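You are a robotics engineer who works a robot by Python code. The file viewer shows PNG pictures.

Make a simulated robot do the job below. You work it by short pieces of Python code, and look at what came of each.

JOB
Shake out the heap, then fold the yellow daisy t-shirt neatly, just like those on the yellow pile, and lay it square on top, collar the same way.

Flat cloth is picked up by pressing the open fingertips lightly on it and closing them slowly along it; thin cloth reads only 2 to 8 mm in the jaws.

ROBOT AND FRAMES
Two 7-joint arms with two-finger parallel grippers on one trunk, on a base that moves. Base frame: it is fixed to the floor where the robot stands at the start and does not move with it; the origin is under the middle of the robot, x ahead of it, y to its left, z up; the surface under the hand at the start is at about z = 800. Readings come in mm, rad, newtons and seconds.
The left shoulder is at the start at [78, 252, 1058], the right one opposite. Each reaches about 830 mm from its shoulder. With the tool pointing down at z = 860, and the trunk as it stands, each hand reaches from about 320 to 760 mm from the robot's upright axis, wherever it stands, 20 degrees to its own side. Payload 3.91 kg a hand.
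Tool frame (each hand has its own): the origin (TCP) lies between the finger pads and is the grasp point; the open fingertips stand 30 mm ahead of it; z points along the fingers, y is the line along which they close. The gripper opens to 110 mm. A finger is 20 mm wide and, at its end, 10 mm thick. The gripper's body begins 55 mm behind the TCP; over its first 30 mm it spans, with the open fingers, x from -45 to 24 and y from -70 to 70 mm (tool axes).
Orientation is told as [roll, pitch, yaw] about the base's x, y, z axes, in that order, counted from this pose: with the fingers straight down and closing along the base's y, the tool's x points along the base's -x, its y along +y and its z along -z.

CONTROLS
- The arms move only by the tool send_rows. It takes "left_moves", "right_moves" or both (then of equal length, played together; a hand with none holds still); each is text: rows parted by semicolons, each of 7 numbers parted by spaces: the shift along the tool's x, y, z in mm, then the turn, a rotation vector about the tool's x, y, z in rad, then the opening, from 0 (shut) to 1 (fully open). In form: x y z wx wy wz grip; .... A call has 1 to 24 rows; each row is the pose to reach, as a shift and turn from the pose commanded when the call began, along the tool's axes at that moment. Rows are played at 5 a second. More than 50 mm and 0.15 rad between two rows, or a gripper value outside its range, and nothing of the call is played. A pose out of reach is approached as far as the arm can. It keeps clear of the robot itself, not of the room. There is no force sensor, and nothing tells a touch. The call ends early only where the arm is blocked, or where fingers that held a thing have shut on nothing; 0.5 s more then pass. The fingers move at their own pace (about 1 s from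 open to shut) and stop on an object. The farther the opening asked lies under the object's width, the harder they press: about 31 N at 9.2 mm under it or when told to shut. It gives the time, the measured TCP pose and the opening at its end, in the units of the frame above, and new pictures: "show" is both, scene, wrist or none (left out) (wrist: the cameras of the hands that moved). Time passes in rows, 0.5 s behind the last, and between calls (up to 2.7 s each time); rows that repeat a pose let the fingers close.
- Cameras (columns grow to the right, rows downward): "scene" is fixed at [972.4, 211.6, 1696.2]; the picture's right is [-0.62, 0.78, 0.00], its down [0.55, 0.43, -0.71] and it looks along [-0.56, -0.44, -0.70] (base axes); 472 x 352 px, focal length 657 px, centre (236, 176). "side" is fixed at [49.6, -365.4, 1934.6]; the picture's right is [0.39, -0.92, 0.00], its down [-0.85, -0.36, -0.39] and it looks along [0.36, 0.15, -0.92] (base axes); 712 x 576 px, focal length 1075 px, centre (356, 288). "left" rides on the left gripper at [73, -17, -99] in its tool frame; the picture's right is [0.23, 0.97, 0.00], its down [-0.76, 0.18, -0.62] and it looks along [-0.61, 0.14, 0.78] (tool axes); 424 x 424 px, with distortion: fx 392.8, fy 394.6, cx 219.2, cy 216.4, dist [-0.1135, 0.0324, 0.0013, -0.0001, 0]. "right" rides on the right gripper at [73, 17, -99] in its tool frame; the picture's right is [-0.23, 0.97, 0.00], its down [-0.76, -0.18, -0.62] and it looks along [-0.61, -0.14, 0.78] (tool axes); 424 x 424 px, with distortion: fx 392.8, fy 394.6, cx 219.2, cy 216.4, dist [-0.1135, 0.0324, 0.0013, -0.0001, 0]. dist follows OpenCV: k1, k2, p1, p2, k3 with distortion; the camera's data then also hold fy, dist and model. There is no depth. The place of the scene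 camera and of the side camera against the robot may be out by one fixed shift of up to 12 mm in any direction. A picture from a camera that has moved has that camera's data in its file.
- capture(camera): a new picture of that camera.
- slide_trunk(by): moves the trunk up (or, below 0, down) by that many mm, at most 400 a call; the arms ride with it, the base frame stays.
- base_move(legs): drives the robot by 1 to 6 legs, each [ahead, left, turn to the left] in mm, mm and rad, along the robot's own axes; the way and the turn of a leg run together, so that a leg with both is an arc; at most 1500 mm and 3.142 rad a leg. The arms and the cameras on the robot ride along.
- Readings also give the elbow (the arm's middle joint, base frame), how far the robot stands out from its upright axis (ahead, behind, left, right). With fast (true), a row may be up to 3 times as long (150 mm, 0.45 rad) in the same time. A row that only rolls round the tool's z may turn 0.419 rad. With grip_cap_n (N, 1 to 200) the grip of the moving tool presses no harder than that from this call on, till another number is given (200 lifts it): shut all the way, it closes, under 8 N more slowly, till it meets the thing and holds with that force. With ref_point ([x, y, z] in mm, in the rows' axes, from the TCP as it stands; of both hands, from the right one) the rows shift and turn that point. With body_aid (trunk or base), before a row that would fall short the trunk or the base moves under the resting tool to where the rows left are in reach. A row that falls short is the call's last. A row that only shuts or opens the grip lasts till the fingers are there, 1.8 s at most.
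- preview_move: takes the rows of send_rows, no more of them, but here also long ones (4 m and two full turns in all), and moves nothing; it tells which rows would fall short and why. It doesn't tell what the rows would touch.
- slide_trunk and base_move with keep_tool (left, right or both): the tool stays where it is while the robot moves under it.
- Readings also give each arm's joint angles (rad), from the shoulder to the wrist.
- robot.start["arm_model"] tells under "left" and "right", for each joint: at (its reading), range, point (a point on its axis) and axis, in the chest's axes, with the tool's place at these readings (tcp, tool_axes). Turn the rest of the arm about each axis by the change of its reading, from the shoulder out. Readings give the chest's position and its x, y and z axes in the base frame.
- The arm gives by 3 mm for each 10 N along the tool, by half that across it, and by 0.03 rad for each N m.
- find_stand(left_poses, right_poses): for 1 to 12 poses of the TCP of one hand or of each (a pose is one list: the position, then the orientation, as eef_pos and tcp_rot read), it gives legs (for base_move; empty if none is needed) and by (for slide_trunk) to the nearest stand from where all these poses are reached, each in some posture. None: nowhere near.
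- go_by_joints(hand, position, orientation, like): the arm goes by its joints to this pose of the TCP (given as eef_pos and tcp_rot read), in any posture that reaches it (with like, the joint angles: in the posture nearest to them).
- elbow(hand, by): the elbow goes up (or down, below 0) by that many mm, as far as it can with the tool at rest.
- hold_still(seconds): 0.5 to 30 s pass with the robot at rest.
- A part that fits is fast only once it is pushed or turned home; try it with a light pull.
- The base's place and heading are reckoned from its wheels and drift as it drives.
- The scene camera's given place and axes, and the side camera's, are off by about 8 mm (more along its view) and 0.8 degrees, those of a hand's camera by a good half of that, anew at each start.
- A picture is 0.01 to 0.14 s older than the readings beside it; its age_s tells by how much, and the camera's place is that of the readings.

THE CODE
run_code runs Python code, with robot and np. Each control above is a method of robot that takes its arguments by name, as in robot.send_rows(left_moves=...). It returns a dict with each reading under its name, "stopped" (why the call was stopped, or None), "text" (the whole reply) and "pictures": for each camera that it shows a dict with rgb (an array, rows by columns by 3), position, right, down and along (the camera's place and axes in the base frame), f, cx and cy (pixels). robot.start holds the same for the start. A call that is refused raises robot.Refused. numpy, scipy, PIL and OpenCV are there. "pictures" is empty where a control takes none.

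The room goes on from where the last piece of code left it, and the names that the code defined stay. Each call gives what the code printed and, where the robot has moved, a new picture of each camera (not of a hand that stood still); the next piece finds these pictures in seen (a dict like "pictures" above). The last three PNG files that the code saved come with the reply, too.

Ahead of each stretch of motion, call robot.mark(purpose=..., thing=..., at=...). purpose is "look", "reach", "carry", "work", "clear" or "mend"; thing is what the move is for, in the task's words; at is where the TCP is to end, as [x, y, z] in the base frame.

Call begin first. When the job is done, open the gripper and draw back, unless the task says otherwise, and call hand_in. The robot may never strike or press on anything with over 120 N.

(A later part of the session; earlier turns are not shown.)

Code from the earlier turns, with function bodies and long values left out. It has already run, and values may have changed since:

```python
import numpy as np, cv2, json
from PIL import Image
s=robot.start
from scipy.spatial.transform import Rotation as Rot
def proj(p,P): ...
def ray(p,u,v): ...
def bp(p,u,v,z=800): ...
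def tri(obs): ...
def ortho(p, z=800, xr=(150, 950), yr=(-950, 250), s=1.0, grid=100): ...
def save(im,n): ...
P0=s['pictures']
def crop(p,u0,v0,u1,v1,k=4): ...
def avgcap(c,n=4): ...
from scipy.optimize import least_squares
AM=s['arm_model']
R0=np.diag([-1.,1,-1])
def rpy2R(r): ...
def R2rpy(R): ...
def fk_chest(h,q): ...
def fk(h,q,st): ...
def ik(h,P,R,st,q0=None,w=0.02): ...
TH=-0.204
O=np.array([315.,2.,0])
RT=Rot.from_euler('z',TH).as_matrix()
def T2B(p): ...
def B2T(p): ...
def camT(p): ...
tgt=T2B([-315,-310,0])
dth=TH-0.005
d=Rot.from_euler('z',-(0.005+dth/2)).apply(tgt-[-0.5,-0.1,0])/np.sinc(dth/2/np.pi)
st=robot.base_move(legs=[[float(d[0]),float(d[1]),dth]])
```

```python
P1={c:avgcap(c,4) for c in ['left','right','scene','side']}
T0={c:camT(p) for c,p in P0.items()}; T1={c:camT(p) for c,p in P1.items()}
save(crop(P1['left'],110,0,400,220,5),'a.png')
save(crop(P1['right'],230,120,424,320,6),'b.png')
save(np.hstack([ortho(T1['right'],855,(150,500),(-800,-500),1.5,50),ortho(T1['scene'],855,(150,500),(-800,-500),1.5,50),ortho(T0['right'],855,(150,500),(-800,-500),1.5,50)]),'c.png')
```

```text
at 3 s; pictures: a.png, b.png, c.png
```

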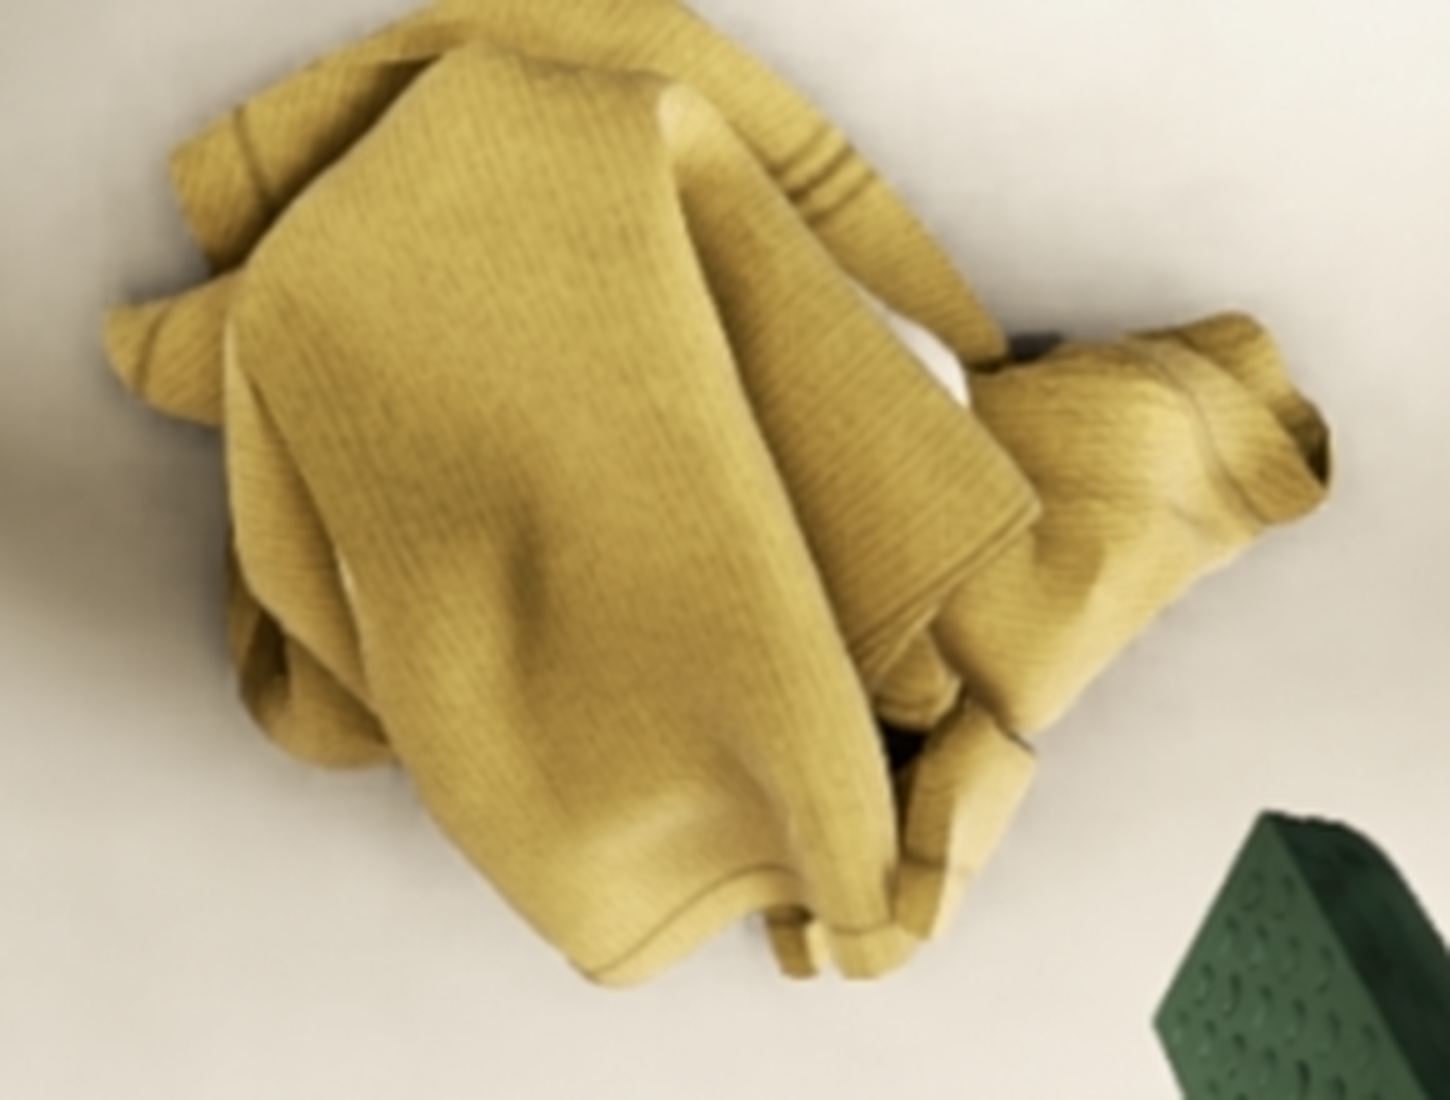

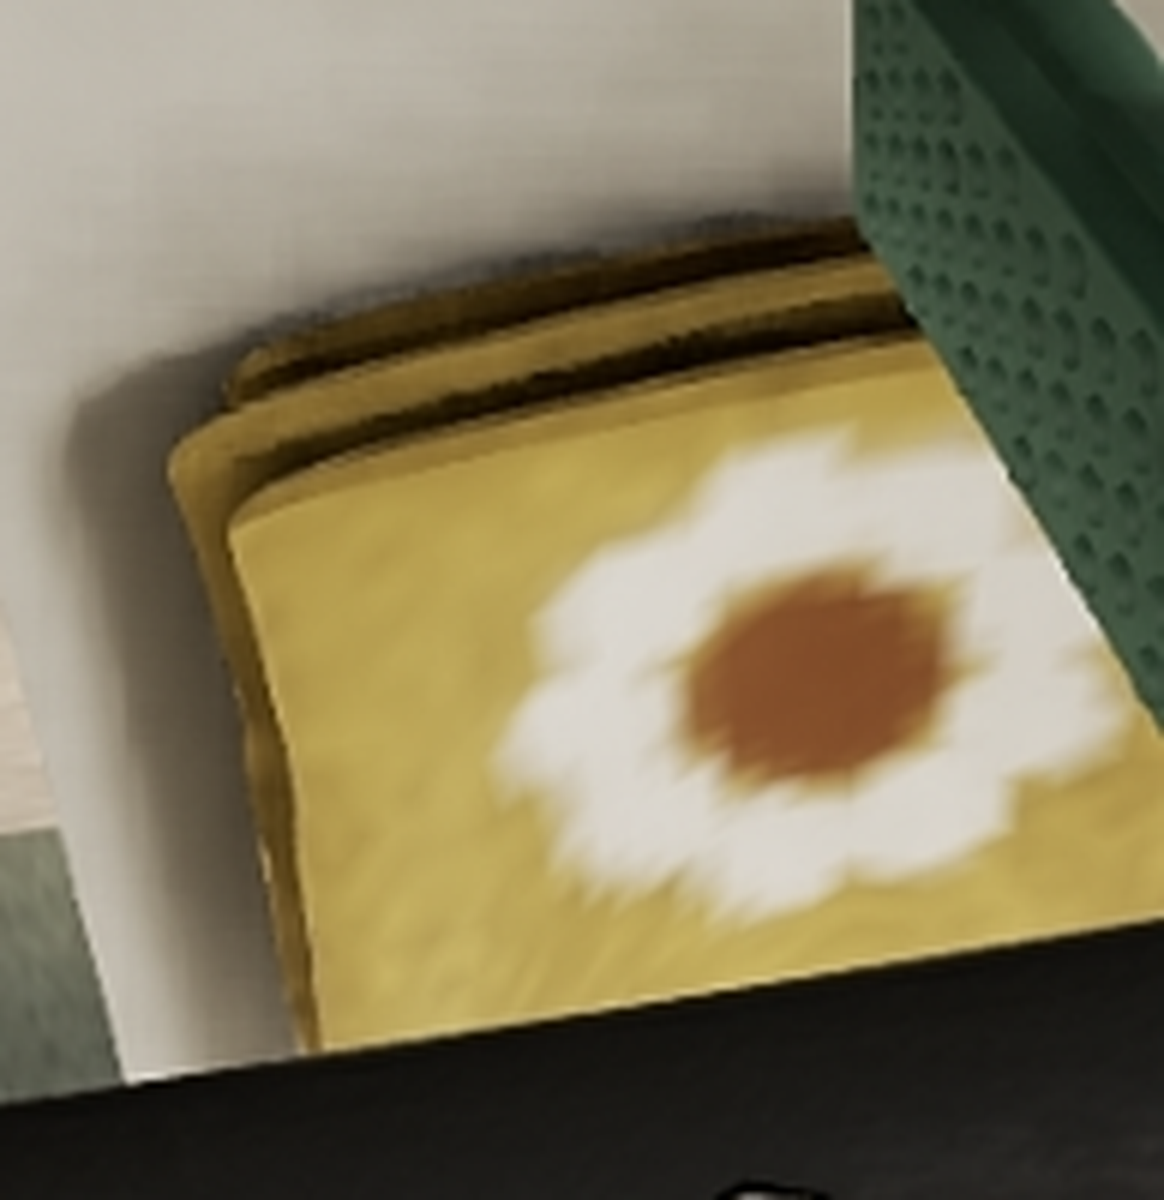

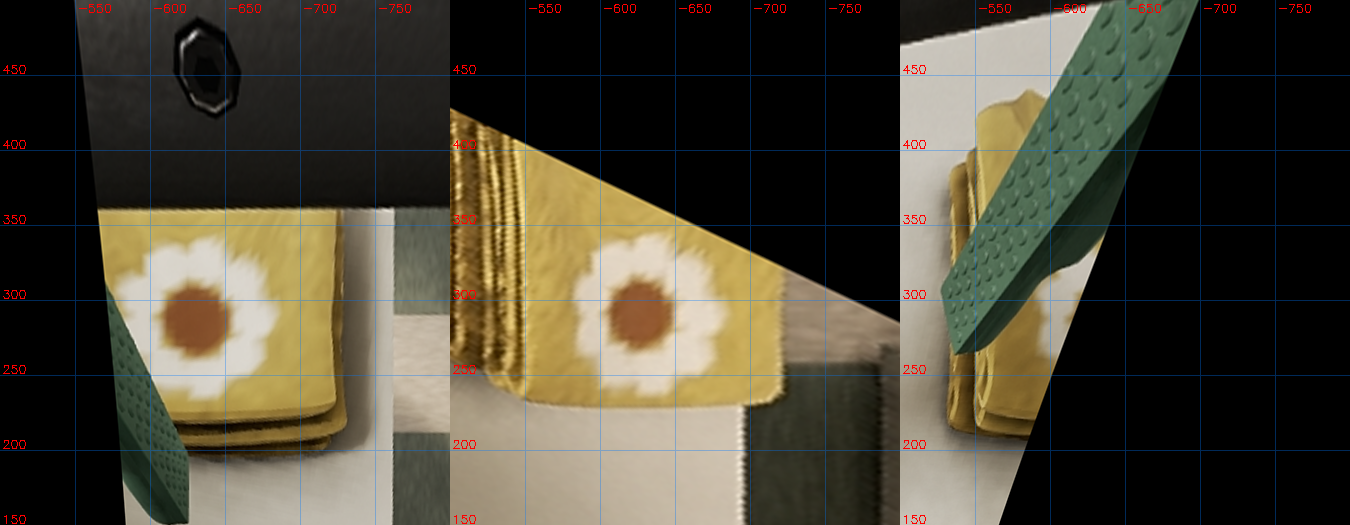

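```python
def enh(im,c=3.0):
    lab=cv2.cvtColor(im,cv2.COLOR_RGB2LAB); lab[...,0]=cv2.createCLAHE(c,(6,6)).apply(lab[...,0]); return cv2.cvtColor(lab,cv2.COLOR_LAB2RGB)
A=[enh(ortho(p,815,(70,330),(-440,-160),4,50)) for p in [T0['side'],T1['left'],T0['right'],T1['scene']]]
save(A[0],'a.png'); save(A[1],'b.png'); save(np.hstack([A[2][:,250:],A[3]])[:, :],'c.png')
```

```text
at 3 s; pictures: a.png, b.png, c.png
```

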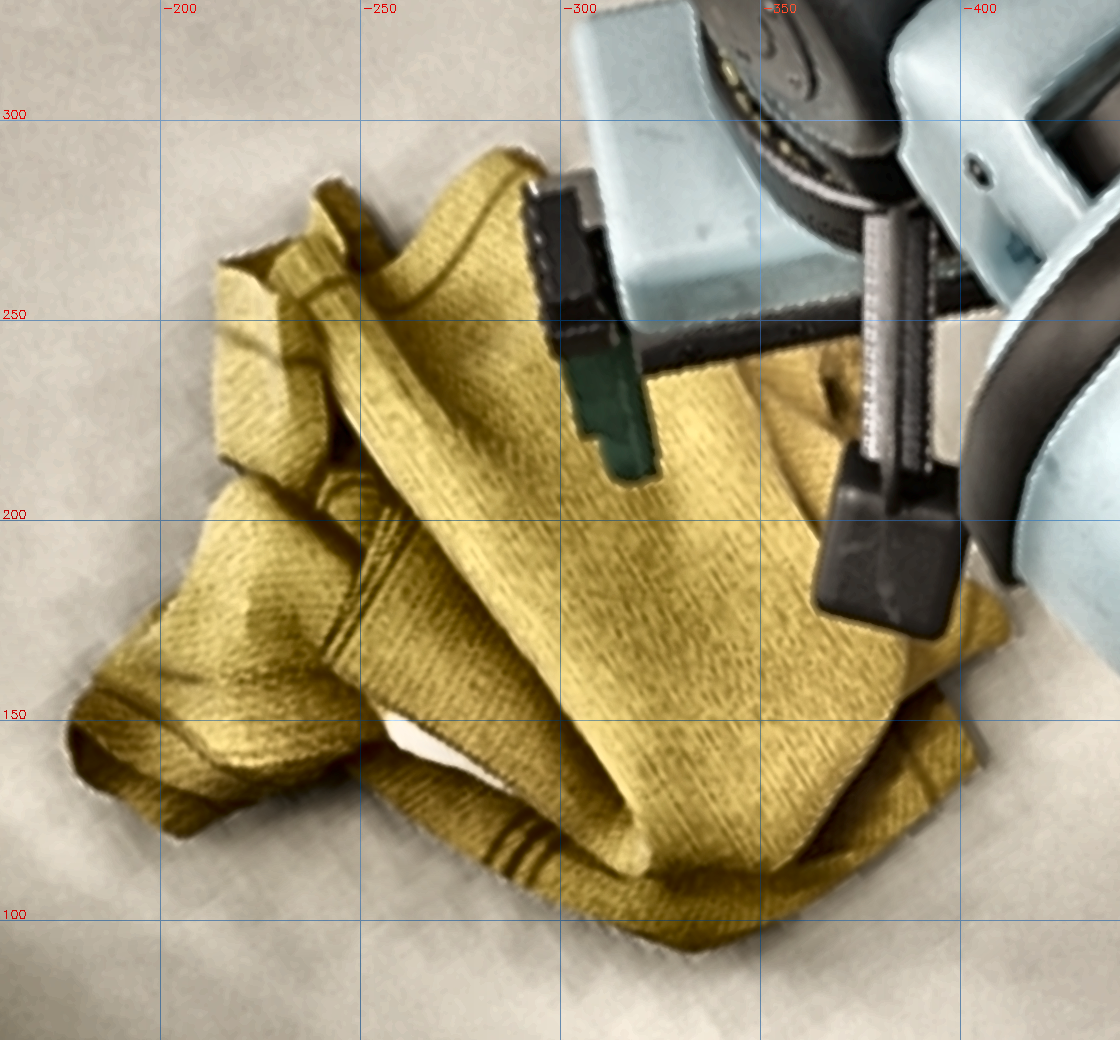

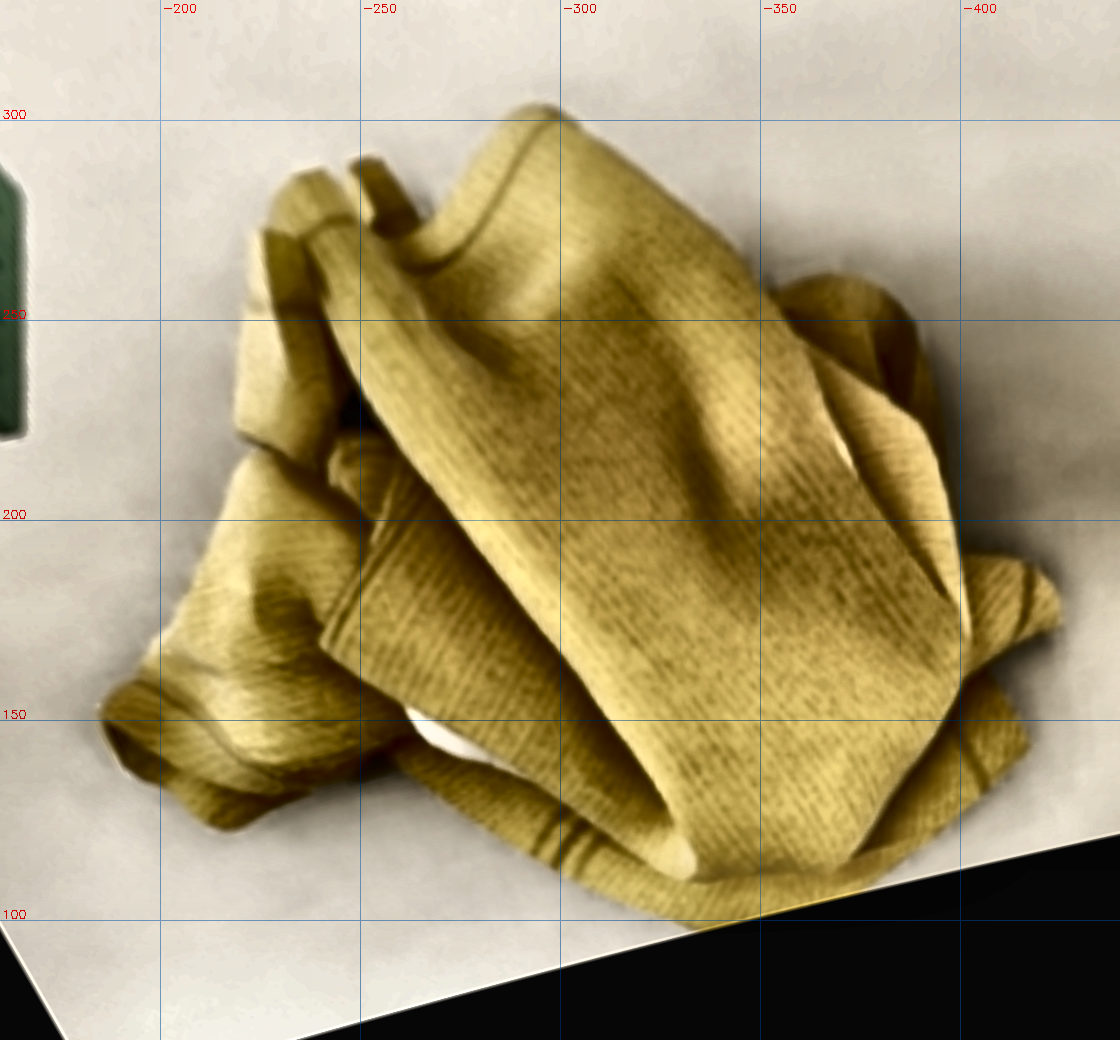

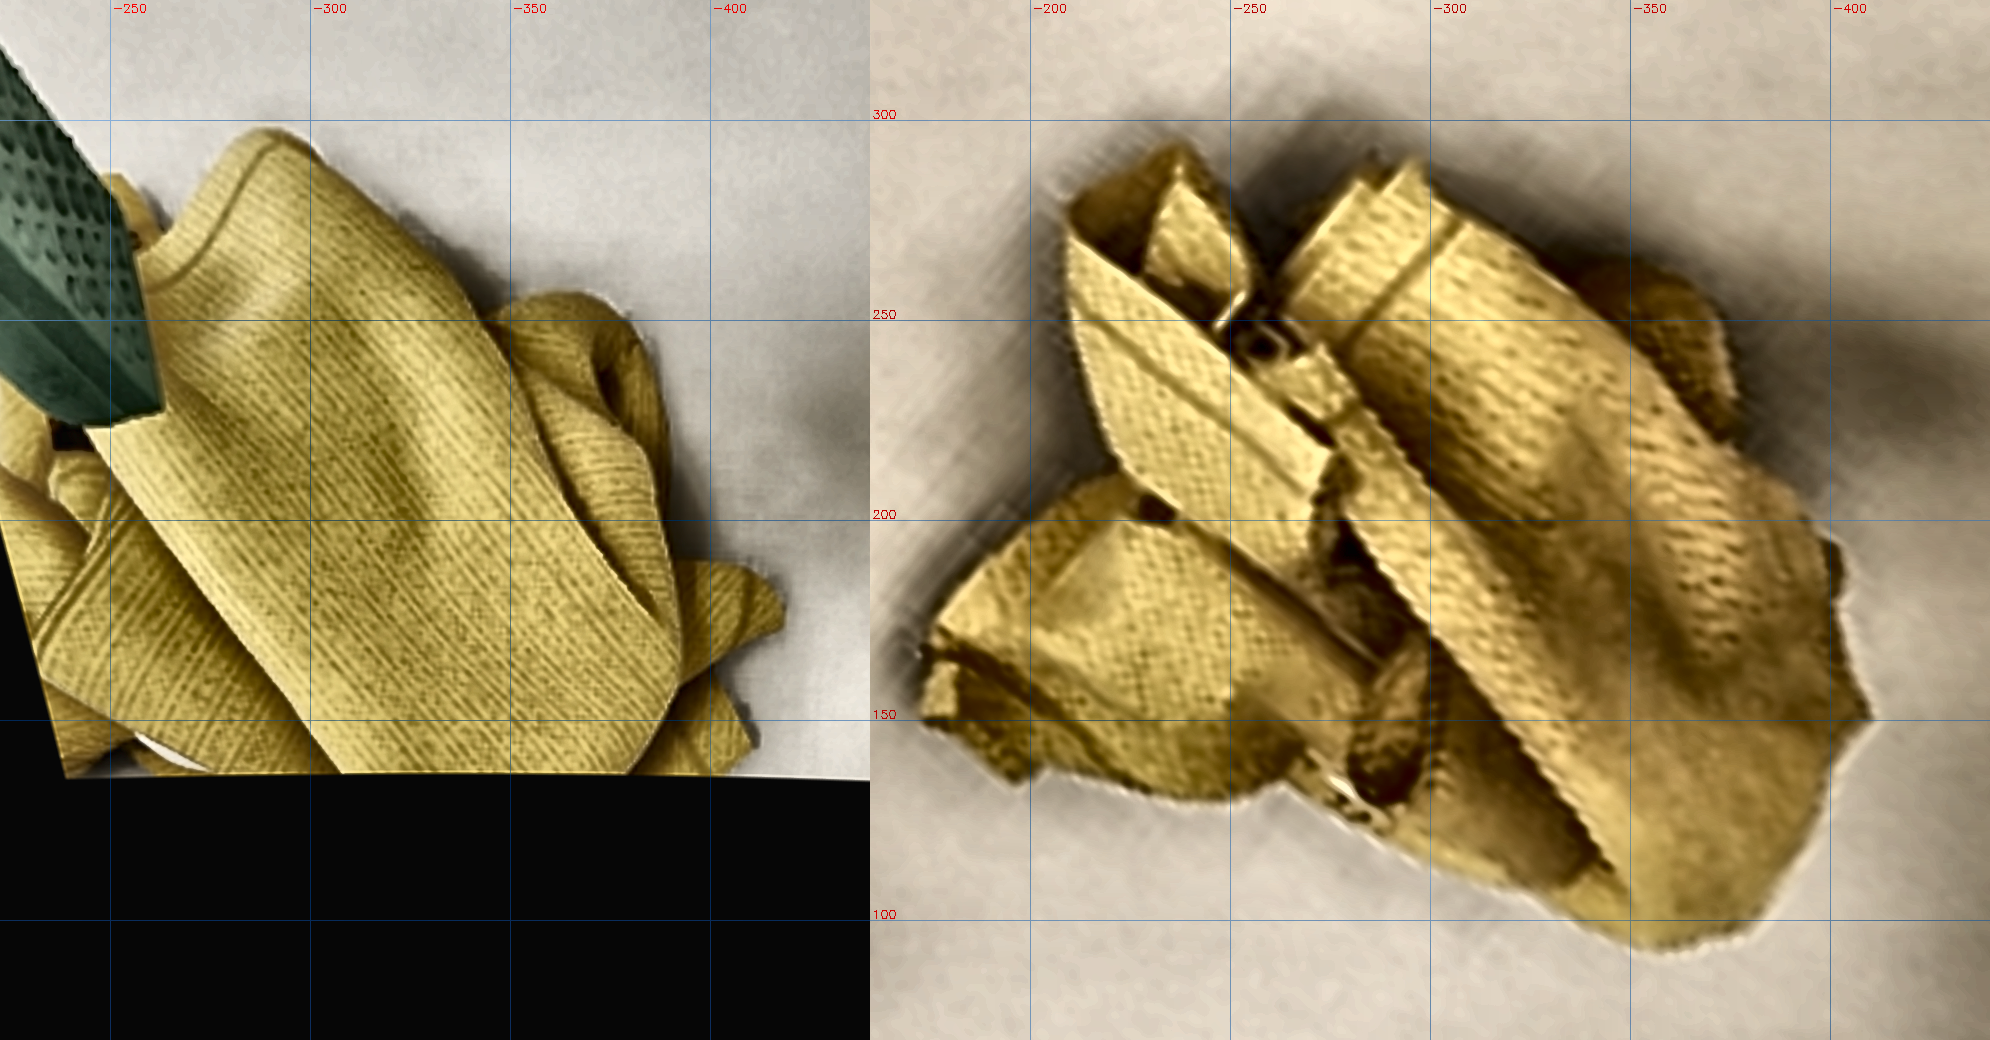

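```python
from scipy.spatial.transform import Slerp, RotationSpline
from scipy.interpolate import PchipInterpolator
H=['left','right']
def ori(yaw=0,tilt=0,tdir=0):
    """table frame. yaw of closing axis (deg); fingers lean by tilt deg toward azimuth tdir"""
    a=np.radians(tdir); ax=np.array([np.sin(a),-np.cos(a),0])
    return Rot.from_rotvec(ax*np.radians(tilt)).as_matrix()@Rot.from_euler('z',yaw,degrees=True).as_matrix()@R0
def meas(st,h): return B2T(st[h+'_eef_pos']), RT.T@rpy2R(st[h+'_tcp_rot'])
cmd={}
def resync(hs=H):
    for h in hs:
        p,R=meas(st,h); cmd[h]=[p,R,cmd[h][2] if h in cmd else 1.0]
resync()
def path(h,wps,step=42,rstep=0.13,n=None,ease=True,start=None):
    """wps: list of (p,R,grip), None keeps. Smooth path, returns dense sampler and row count"""
    W=[list(start or cmd[h])]
    for w in wps:
        w=list(w)+[None]*(3-len(w)); W.append([W[-1][i] if w[i] is None else (np.asarray(w[i],float) if i<2 else w[i]) for i in range(3)])
    P=np.array([w[0] for w in W]); Rs=Rot.from_matrix([w[1] for w in W]); G=np.array([w[2] for w in W],float)
    c=np.maximum(np.maximum(np.linalg.norm(np.diff(P,axis=0),axis=1)/step,(Rs[:-1].inv()*Rs[1:]).magnitude()/rstep),1e-2)
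    t=np.r_[0,np.cumsum(c)]
    fp=PchipInterpolator(t,P); fr=Slerp(t,Rs)
    tt=np.linspace(0,t[-1],600); pp=fp(tt); rr=fr(tt)
    cc=np.maximum(np.maximum(np.linalg.norm(np.diff(pp,axis=0),axis=1)/step,(rr[:-1].inv()*rr[1:]).magnitude()/rstep),1e-6)
    L=np.r_[0,np.cumsum(cc)]
    N=n or max(1,int(np.ceil(L[-1]+(1 if ease and L[-1]>1.5 else 0)-1e-6)))
    v=np.ones(N)
    if ease and N>2: v[0]=0.55; v[-1]=0.45
    sN=np.cumsum(v)/v.sum()*L[-1]
    ts=np.clip(np.interp(sN,L,tt),0,t[-1])
    return [(fp(x),fr(x).as_matrix(),float(np.interp(x,t,G))) for x in ts]
def rows_txt(h,poses):
    p0,Rc,_=cmd[h]; out=[]
    for p,R,g in poses:
        d=Rc.T@(np.asarray(p,float)-p0); w=Rot.from_matrix(Rc.T@R).as_rotvec()
        out.append(' '.join(['%.2f'%x for x in d]+['%.4f'%x for x in w]+['%.3f'%np.clip(g,0,1)]))
    return '; '.join(out)
def report():
    for h in H:
        p,R=meas(st,h); print(h,'at',p.round(1),'err',(p-cmd[h][0]).round(1),Rot.from_matrix(R@cmd[h][1].T).as_rotvec().round(3),'grip',st[h+'_grip_width'],'elbow',B2T(st[h+'_elbow']).round(0),'q',np.round(st[h+'_joint angles'],2))
    print('t',st['time'],'chest',B2T(st['chest position']).round(0),'stopped',st['stopped'])
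def play(L=None,R=None,quiet=False,**kw):
    global st
    D={h:list(x) for h,x in zip(H,[L,R]) if x}
    N=max(len(x) for x in D.values())
    for h in D: D[h]+= [D[h][-1]]*(N-len(D[h]))
    nch=int(np.ceil(N/24)); sz=int(np.ceil(N/nch))
    for i in range(0,N,sz):
        a={h+'_moves':rows_txt(h,D[h][i:i+sz]) for h in D}
        st=robot.send_rows(**a,**kw)
        for h in D:
            p,Rr,g=D[h][i:i+sz][-1]; cmd[h]=[np.array(p,float),Rr,g]
        if st['stopped']: print('STOPPED',st['text']); break
    if not quiet: report()
    return not st['stopped']
def both(Lw=None,Rw=None,n=None,**kw):
    n=n or max(len(path(h,w,**kw)) for h,w in zip(H,[Lw,Rw]) if w)
    return [path(h,w,n=n,**kw) if w else None for h,w in zip(H,[Lw,Rw])]
def prev(L=None,R=None):
    a={}
    for h,x in zip(H,[L,R]):
        if x:
            idx=np.unique(np.linspace(0,len(x)-1,min(24,len(x))).round().astype(int)); a[h+'_moves']=rows_txt(h,[x[i] for i in idx])
    try: print(robot.preview_move(**a)['text'])
    except robot.Refused as e: print('refused',e)
def mark(purpose,thing,p): robot.mark(purpose=purpose,thing=thing,at=[float(x) for x in T2B(p).round()])
def cap(c,n=2): return camT(avgcap(c,n))
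def ikT(h,p,R,q0=None,w=0.02): return ik(h,T2B(p),RT@R,st,q0,w)
report()
L,R=both([([148,-207,905],ori(-45),0.75)],None)
print(len(L)); prev(L)
```

```text
left at [ 116.4 -351.8 1087.6] err [0. 0. 0.] [0. 0. 0.] grip 109.9 elbow [  53.  -54. 1224.] q [ 2.65  0.11 -1.52  1.52 -1.07  1.69 -1.68]
right at [  76.7 -734.6 1053.3] err [0. 0. 0.] [0. 0. 0.] grip 109.9 elbow [-202. -862. 1207.] q [ 0.53  2.01  0.33  1.98  2.09 -1.65  0.51]
t 2.9 chest [-253. -312. 1069.] stopped None
8
every row is in reach
at 3 s; pictures: scene, side
```

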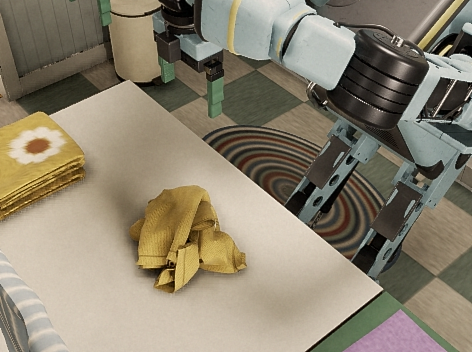

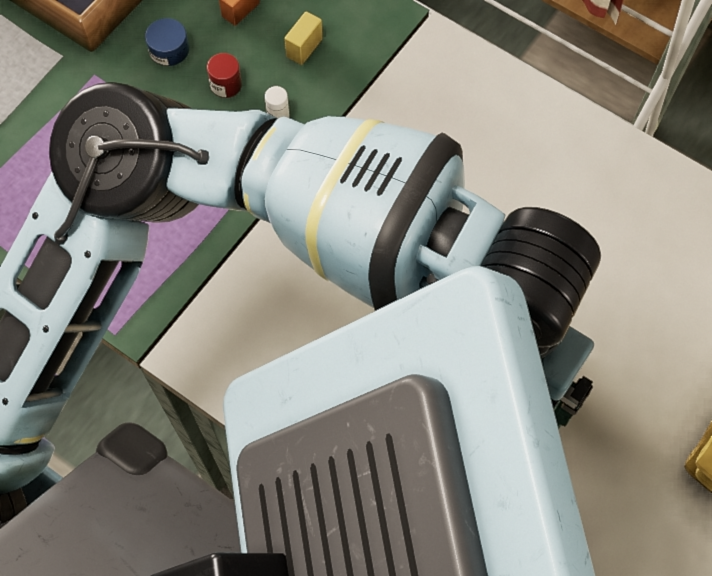

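```python
mark('reach','sleeve cuff of the heap',[148,-207,905])
L,R=both([([148,-207,905],ori(-45),0.75)],[([195,-590,1050],ori(0),1.0)])
play(L,R)
T2={c:cap(c,3) for c in ['left','right','scene']}
save(np.hstack([crop(T2['left'],0,0,424,340,2),crop(T2['right'],0,0,424,340,2)]),'a.png')
save(ortho(T2['right'],857,(190,470),(-770,-500),3,50),'b.png')
save(ortho(T2['left'],812,(70,330),(-380,-120),3,50),'c.png')
```

```text
left at [ 147.6 -208.4  904.6] err [-0.4 -1.4 -0.4] [-0.003  0.003 -0.006] grip 83.8 elbow [  58.   88. 1106.] q [ 2.31  0.55 -1.66  1.93 -1.43  1.52 -2.56]
right at [ 194.6 -590.9 1049.4] err [-0.4 -0.9 -0.6] [ 0.    -0.     0.003] grip 109.9 elbow [ -59. -768. 1256.] q [-0.09  2.42  0.82  1.7   2.2  -1.46  0.68]
t 4.9 chest [-254. -313. 1068.] stopped None
at 5 s; pictures: scene, right, left, side, a.png, b.png, c.png
```

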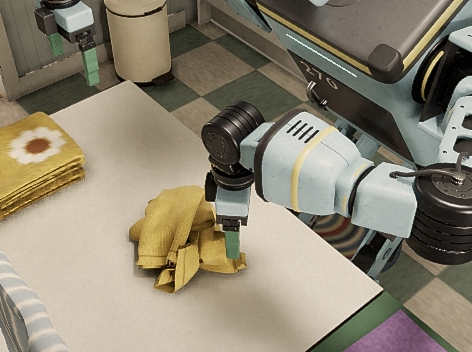

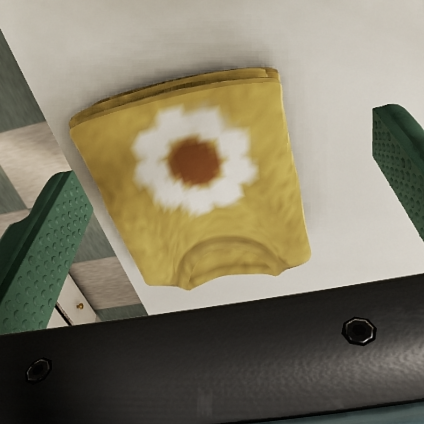

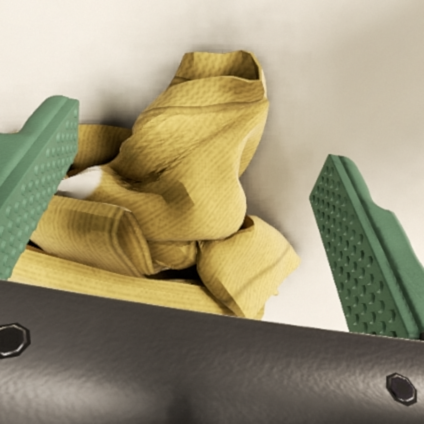

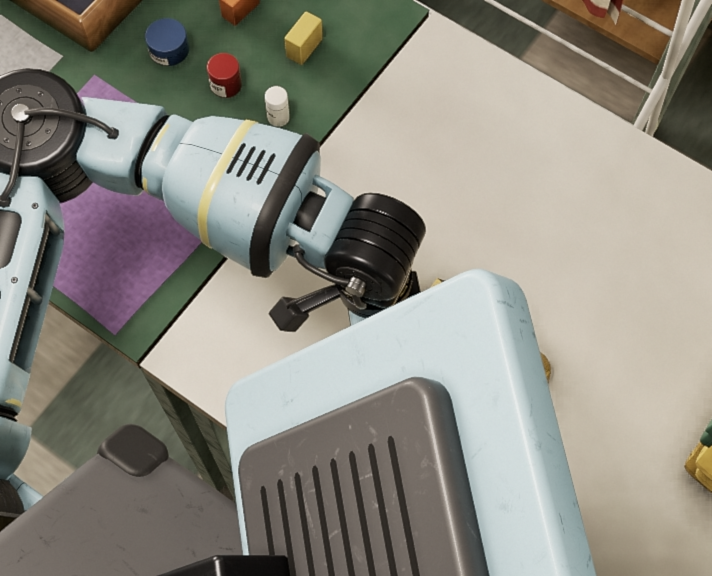

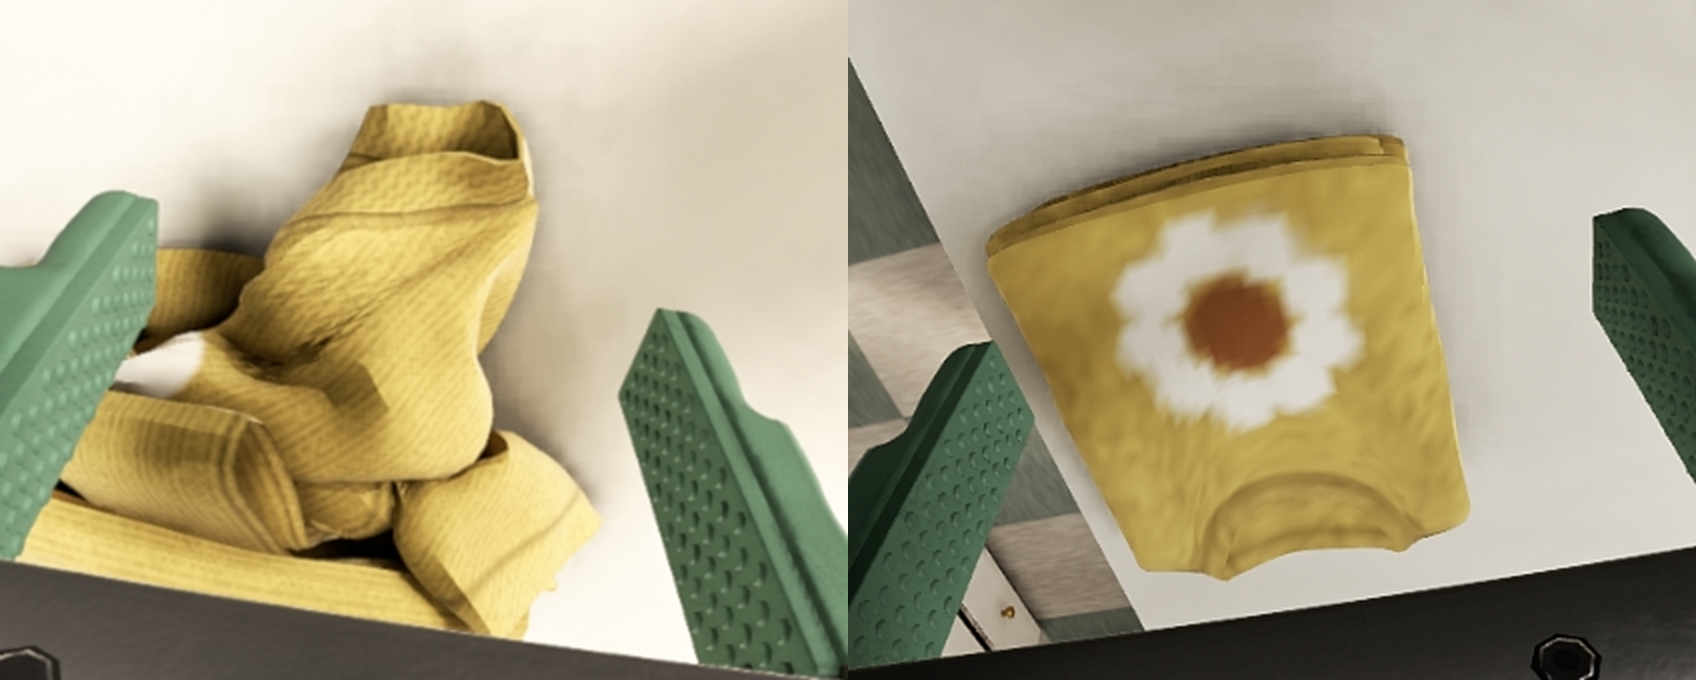

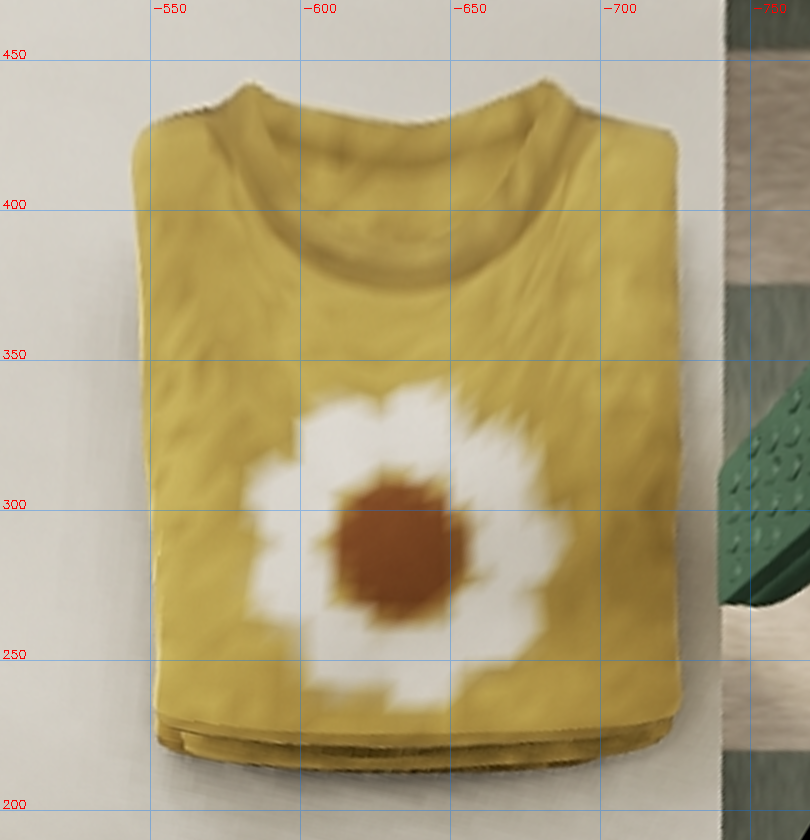

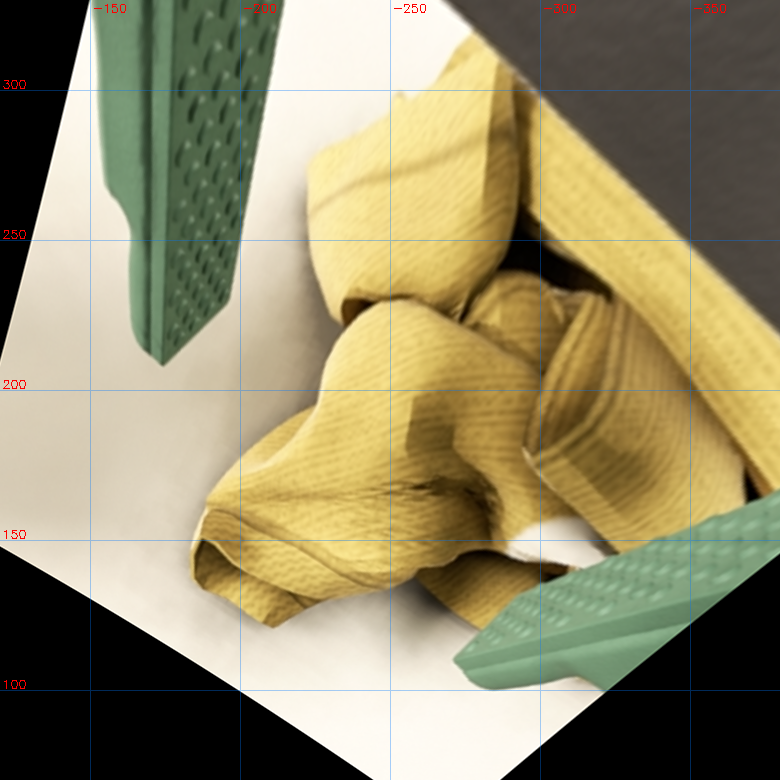

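```python
mark('reach','shoulder of the t-shirt in the heap',[173,-211,830])
L=path('left',[([172,-210,875],ori(-40),0.5),([173,-211,831],ori(-40),0.47)],step=25)
play(L)
p=cap('left'); save(crop(p,0,0,424,340,2),'a.png')
```

```text
left at [ 172.6 -212.8  840.6] err [-0.4 -1.8  9.6] [-0.017  0.002  0.001] grip 50.6 elbow [  67.   77. 1069.] q [ 2.19  0.51 -1.72  1.83 -1.55  1.43 -2.53]
right at [ 193.1 -590.8 1049.7] err [-1.9 -0.8 -0.3] [ 0.001 -0.002  0.005] grip 109.9 elbow [ -59. -768. 1256.] q [-0.08  2.42  0.82  1.7   2.2  -1.46  0.68]
t 6.4 chest [-255. -313. 1069.] stopped None
at 7 s; pictures: scene, left, side, a.png
```

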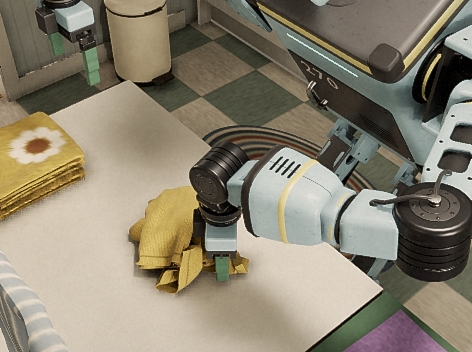

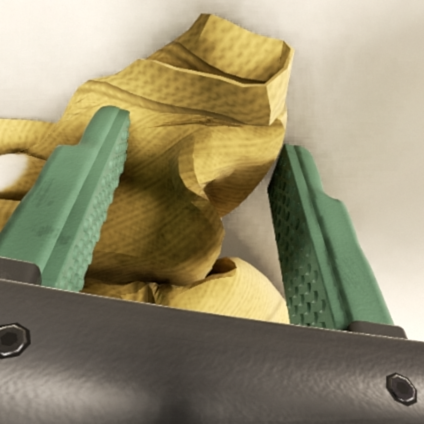

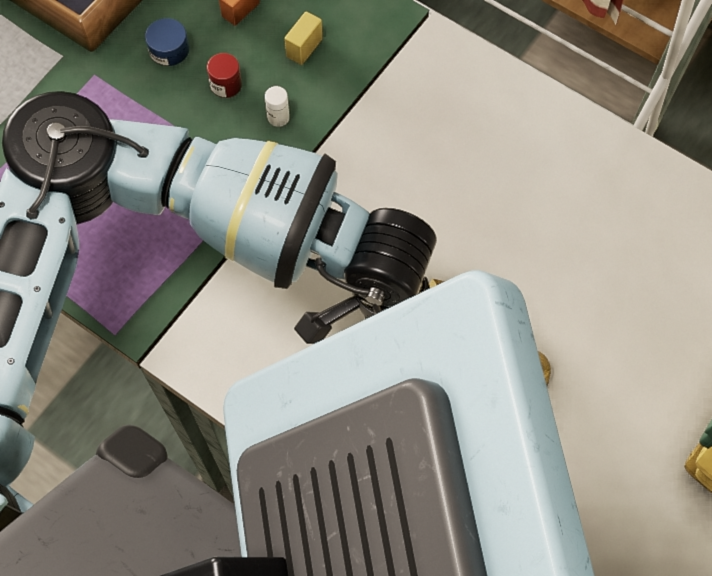

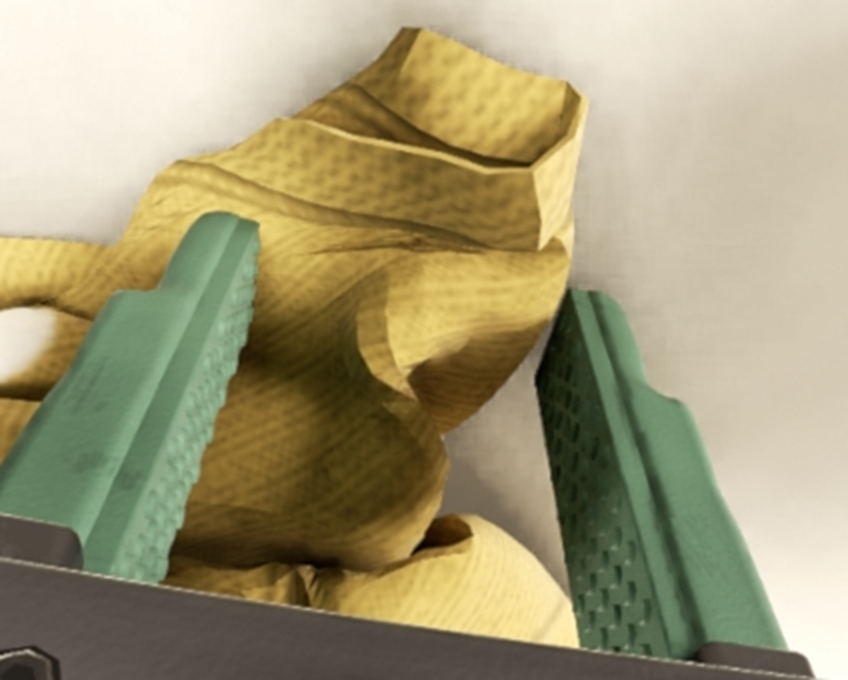

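```python
def closing(h,z=None,n=5,z2=None):
    p,R,g=cmd[h]; p=p.copy()
    if z is not None: p[2]=z
    out=[]
    for i,gg in enumerate(np.linspace(g,0.13,n+1)[1:]):
        q=p.copy()
        if z2 is not None: q[2]=p[2]+(z2-p[2])*(i+1)/n
        out.append((q,R,gg))
    return out+[(out[-1][0],R,0.0)]*2
play(closing('left',838,5,835))
p=cap('left'); save(crop(p,0,0,424,340,2),'a.png')
```

```text
left at [ 172.5 -213.4  841.2] err [-0.5 -2.4  6.2] [-0.008  0.001 -0.002] grip 7.7 elbow [  67.   75. 1070.] q [ 2.19  0.51 -1.72  1.83 -1.55  1.44 -2.53]
right at [ 193.3 -591.1 1049.9] err [-1.7 -1.1 -0.1] [ 0.001 -0.002  0.005] grip 109.9 elbow [ -59. -768. 1256.] q [-0.08  2.42  0.82  1.7   2.2  -1.46  0.68]
t 13.4 chest [-255. -313. 1069.] stopped None
at 13 s; pictures: scene, left, side, a.png
```

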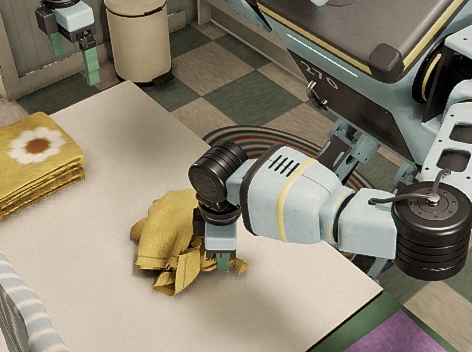

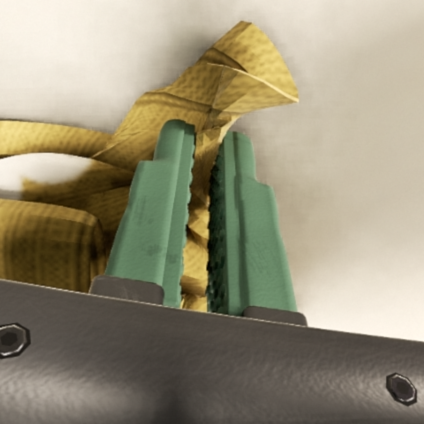

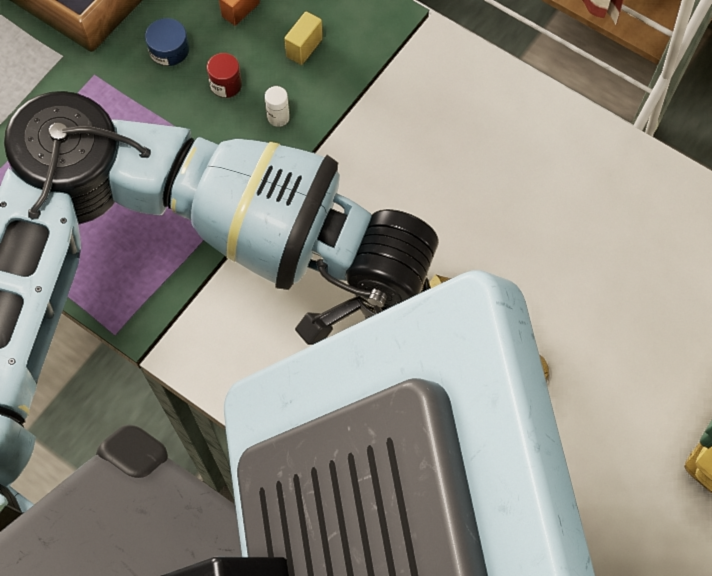

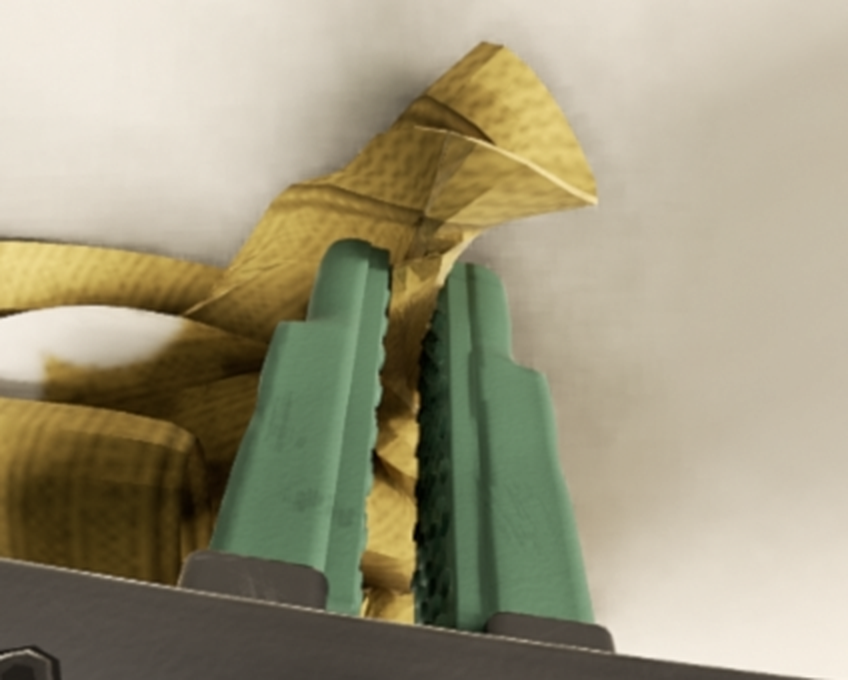

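```python
for yaw,tilt,td in [(-90,60,0),(-90,80,0),(-60,60,20),(-60,60,-30),(-60,60,-60),(-40,60,-40),(-90,60,-45),(-90,45,-90)]:
    q,e,er=ikT('left',[250,-270,1340],ori(yaw,tilt,td))
    print(yaw,tilt,td,q.round(2),round(e,1),round(er,3),B2T(fk('left',q,st)[2][3]).round(0))
c0=cmd['left']
for u in [380,400,430,470,520]:
    print(u,robot.find_stand(left_poses=[list(T2B([u,-150,841]))+[0,0,TH]])['text'].replace('\n',' '))
print(max(np.linalg.norm(fk_chest('left',np.r_[st['left_joint angles'][:3],e,0,0,0])[2][5]-np.array(AM['left']['point'][1])) for e in np.linspace(0.035,0.6,30)))
```

```text
-90 60 0 [ 2.94  0.32 -1.58  1.69 -2.05  1.47 -2.97] 43.4 0.415 [ -11.   15. 1291.]
-90 80 0 [ 2.94  0.34 -1.66  1.78 -2.34  1.42 -2.97] 25.7 0.256 [ -11.   22. 1288.]
-60 60 20 [ 2.94  0.14 -1.53  1.37 -1.96  1.78 -2.97] 25.2 0.198 [  -7.  -45. 1298.]
-60 60 -30 [ 2.87  0.43 -1.42  1.44 -1.57  1.21 -2.97] 3.0 0.03 [  -7.   50. 1271.]
-60 60 -60 [ 2.47  0.34 -0.8   1.32 -1.57  1.42 -2.97] 9.0 0.081 [  58.   29. 1182.]
-40 60 -40 [ 2.74  0.43 -1.24  1.38 -1.51  1.24 -2.71] 0.0 0.0 [  15.   52. 1244.]
-90 60 -45 [ 2.94  0.55 -1.6   1.69 -1.68  0.87 -2.97] 28.4 0.323 [ -29.   86. 1273.]
-90 45 -90 [ 2.36  0.13 -0.44  1.24 -1.57  1.84 -2.97] 62.4 0.45 [  79.  -29. 1158.]
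380 legs: [[150.0, 0.0, 0.0]] by: 0.0
400 legs: [[150.0, 0.0, 0.0]] by: 0.0
430 legs: [[150.0, 0.0, 0.0]] by: -100.0
470 legs: [[225.0, -75.0, 0.0]] by: 0.0
520 legs: [[300.0, -75.0, 0.0]] by: 100.0
642.866141094057
at 13 s; pictures: scene, side
```

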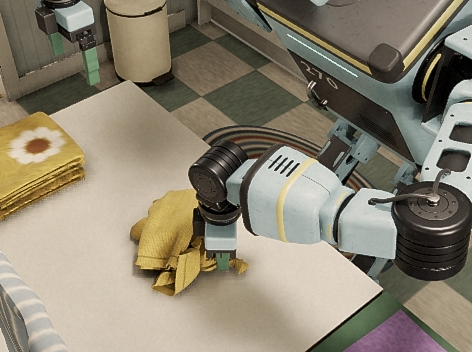

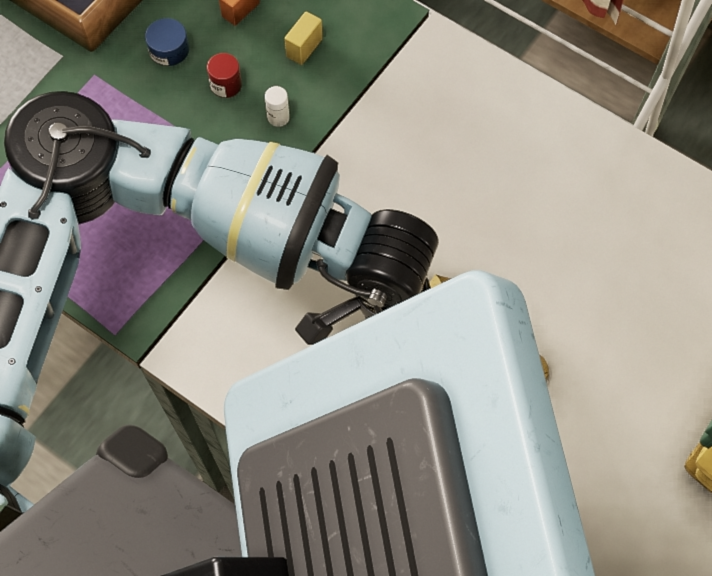

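```python
Rh=ori(-30,60,-35); top=np.array([240,-265,1345.])
L=path('left',[([185,-225,930],ori(-38,8,-38),0),(top,Rh,0)],step=42)
print(len(L)); prev(L)
mark('work','shake out the heap',top)
ok=play(L)
p=cap('scene'); save(crop(p,0,0,300,300,4),'a.png')
```

```text
14
every row is in reach
left at [ 239.5 -265.7 1345.8] err [-0.5 -0.7  0.8] [-0.003 -0.002 -0.004] grip 4.3 elbow [  17.   51. 1244.] q [ 2.73  0.42 -1.18  1.42 -1.61  1.33 -2.5 ]
right at [ 194.2 -590.8 1049.3] err [-0.8 -0.8 -0.7] [ 0.001 -0.002  0.005] grip 109.9 elbow [ -59. -768. 1257.] q [-0.09  2.42  0.82  1.7   2.2  -1.46  0.68]
t 16.7 chest [-254. -313. 1070.] stopped None
at 18 s; pictures: scene, left, side, a.png
```

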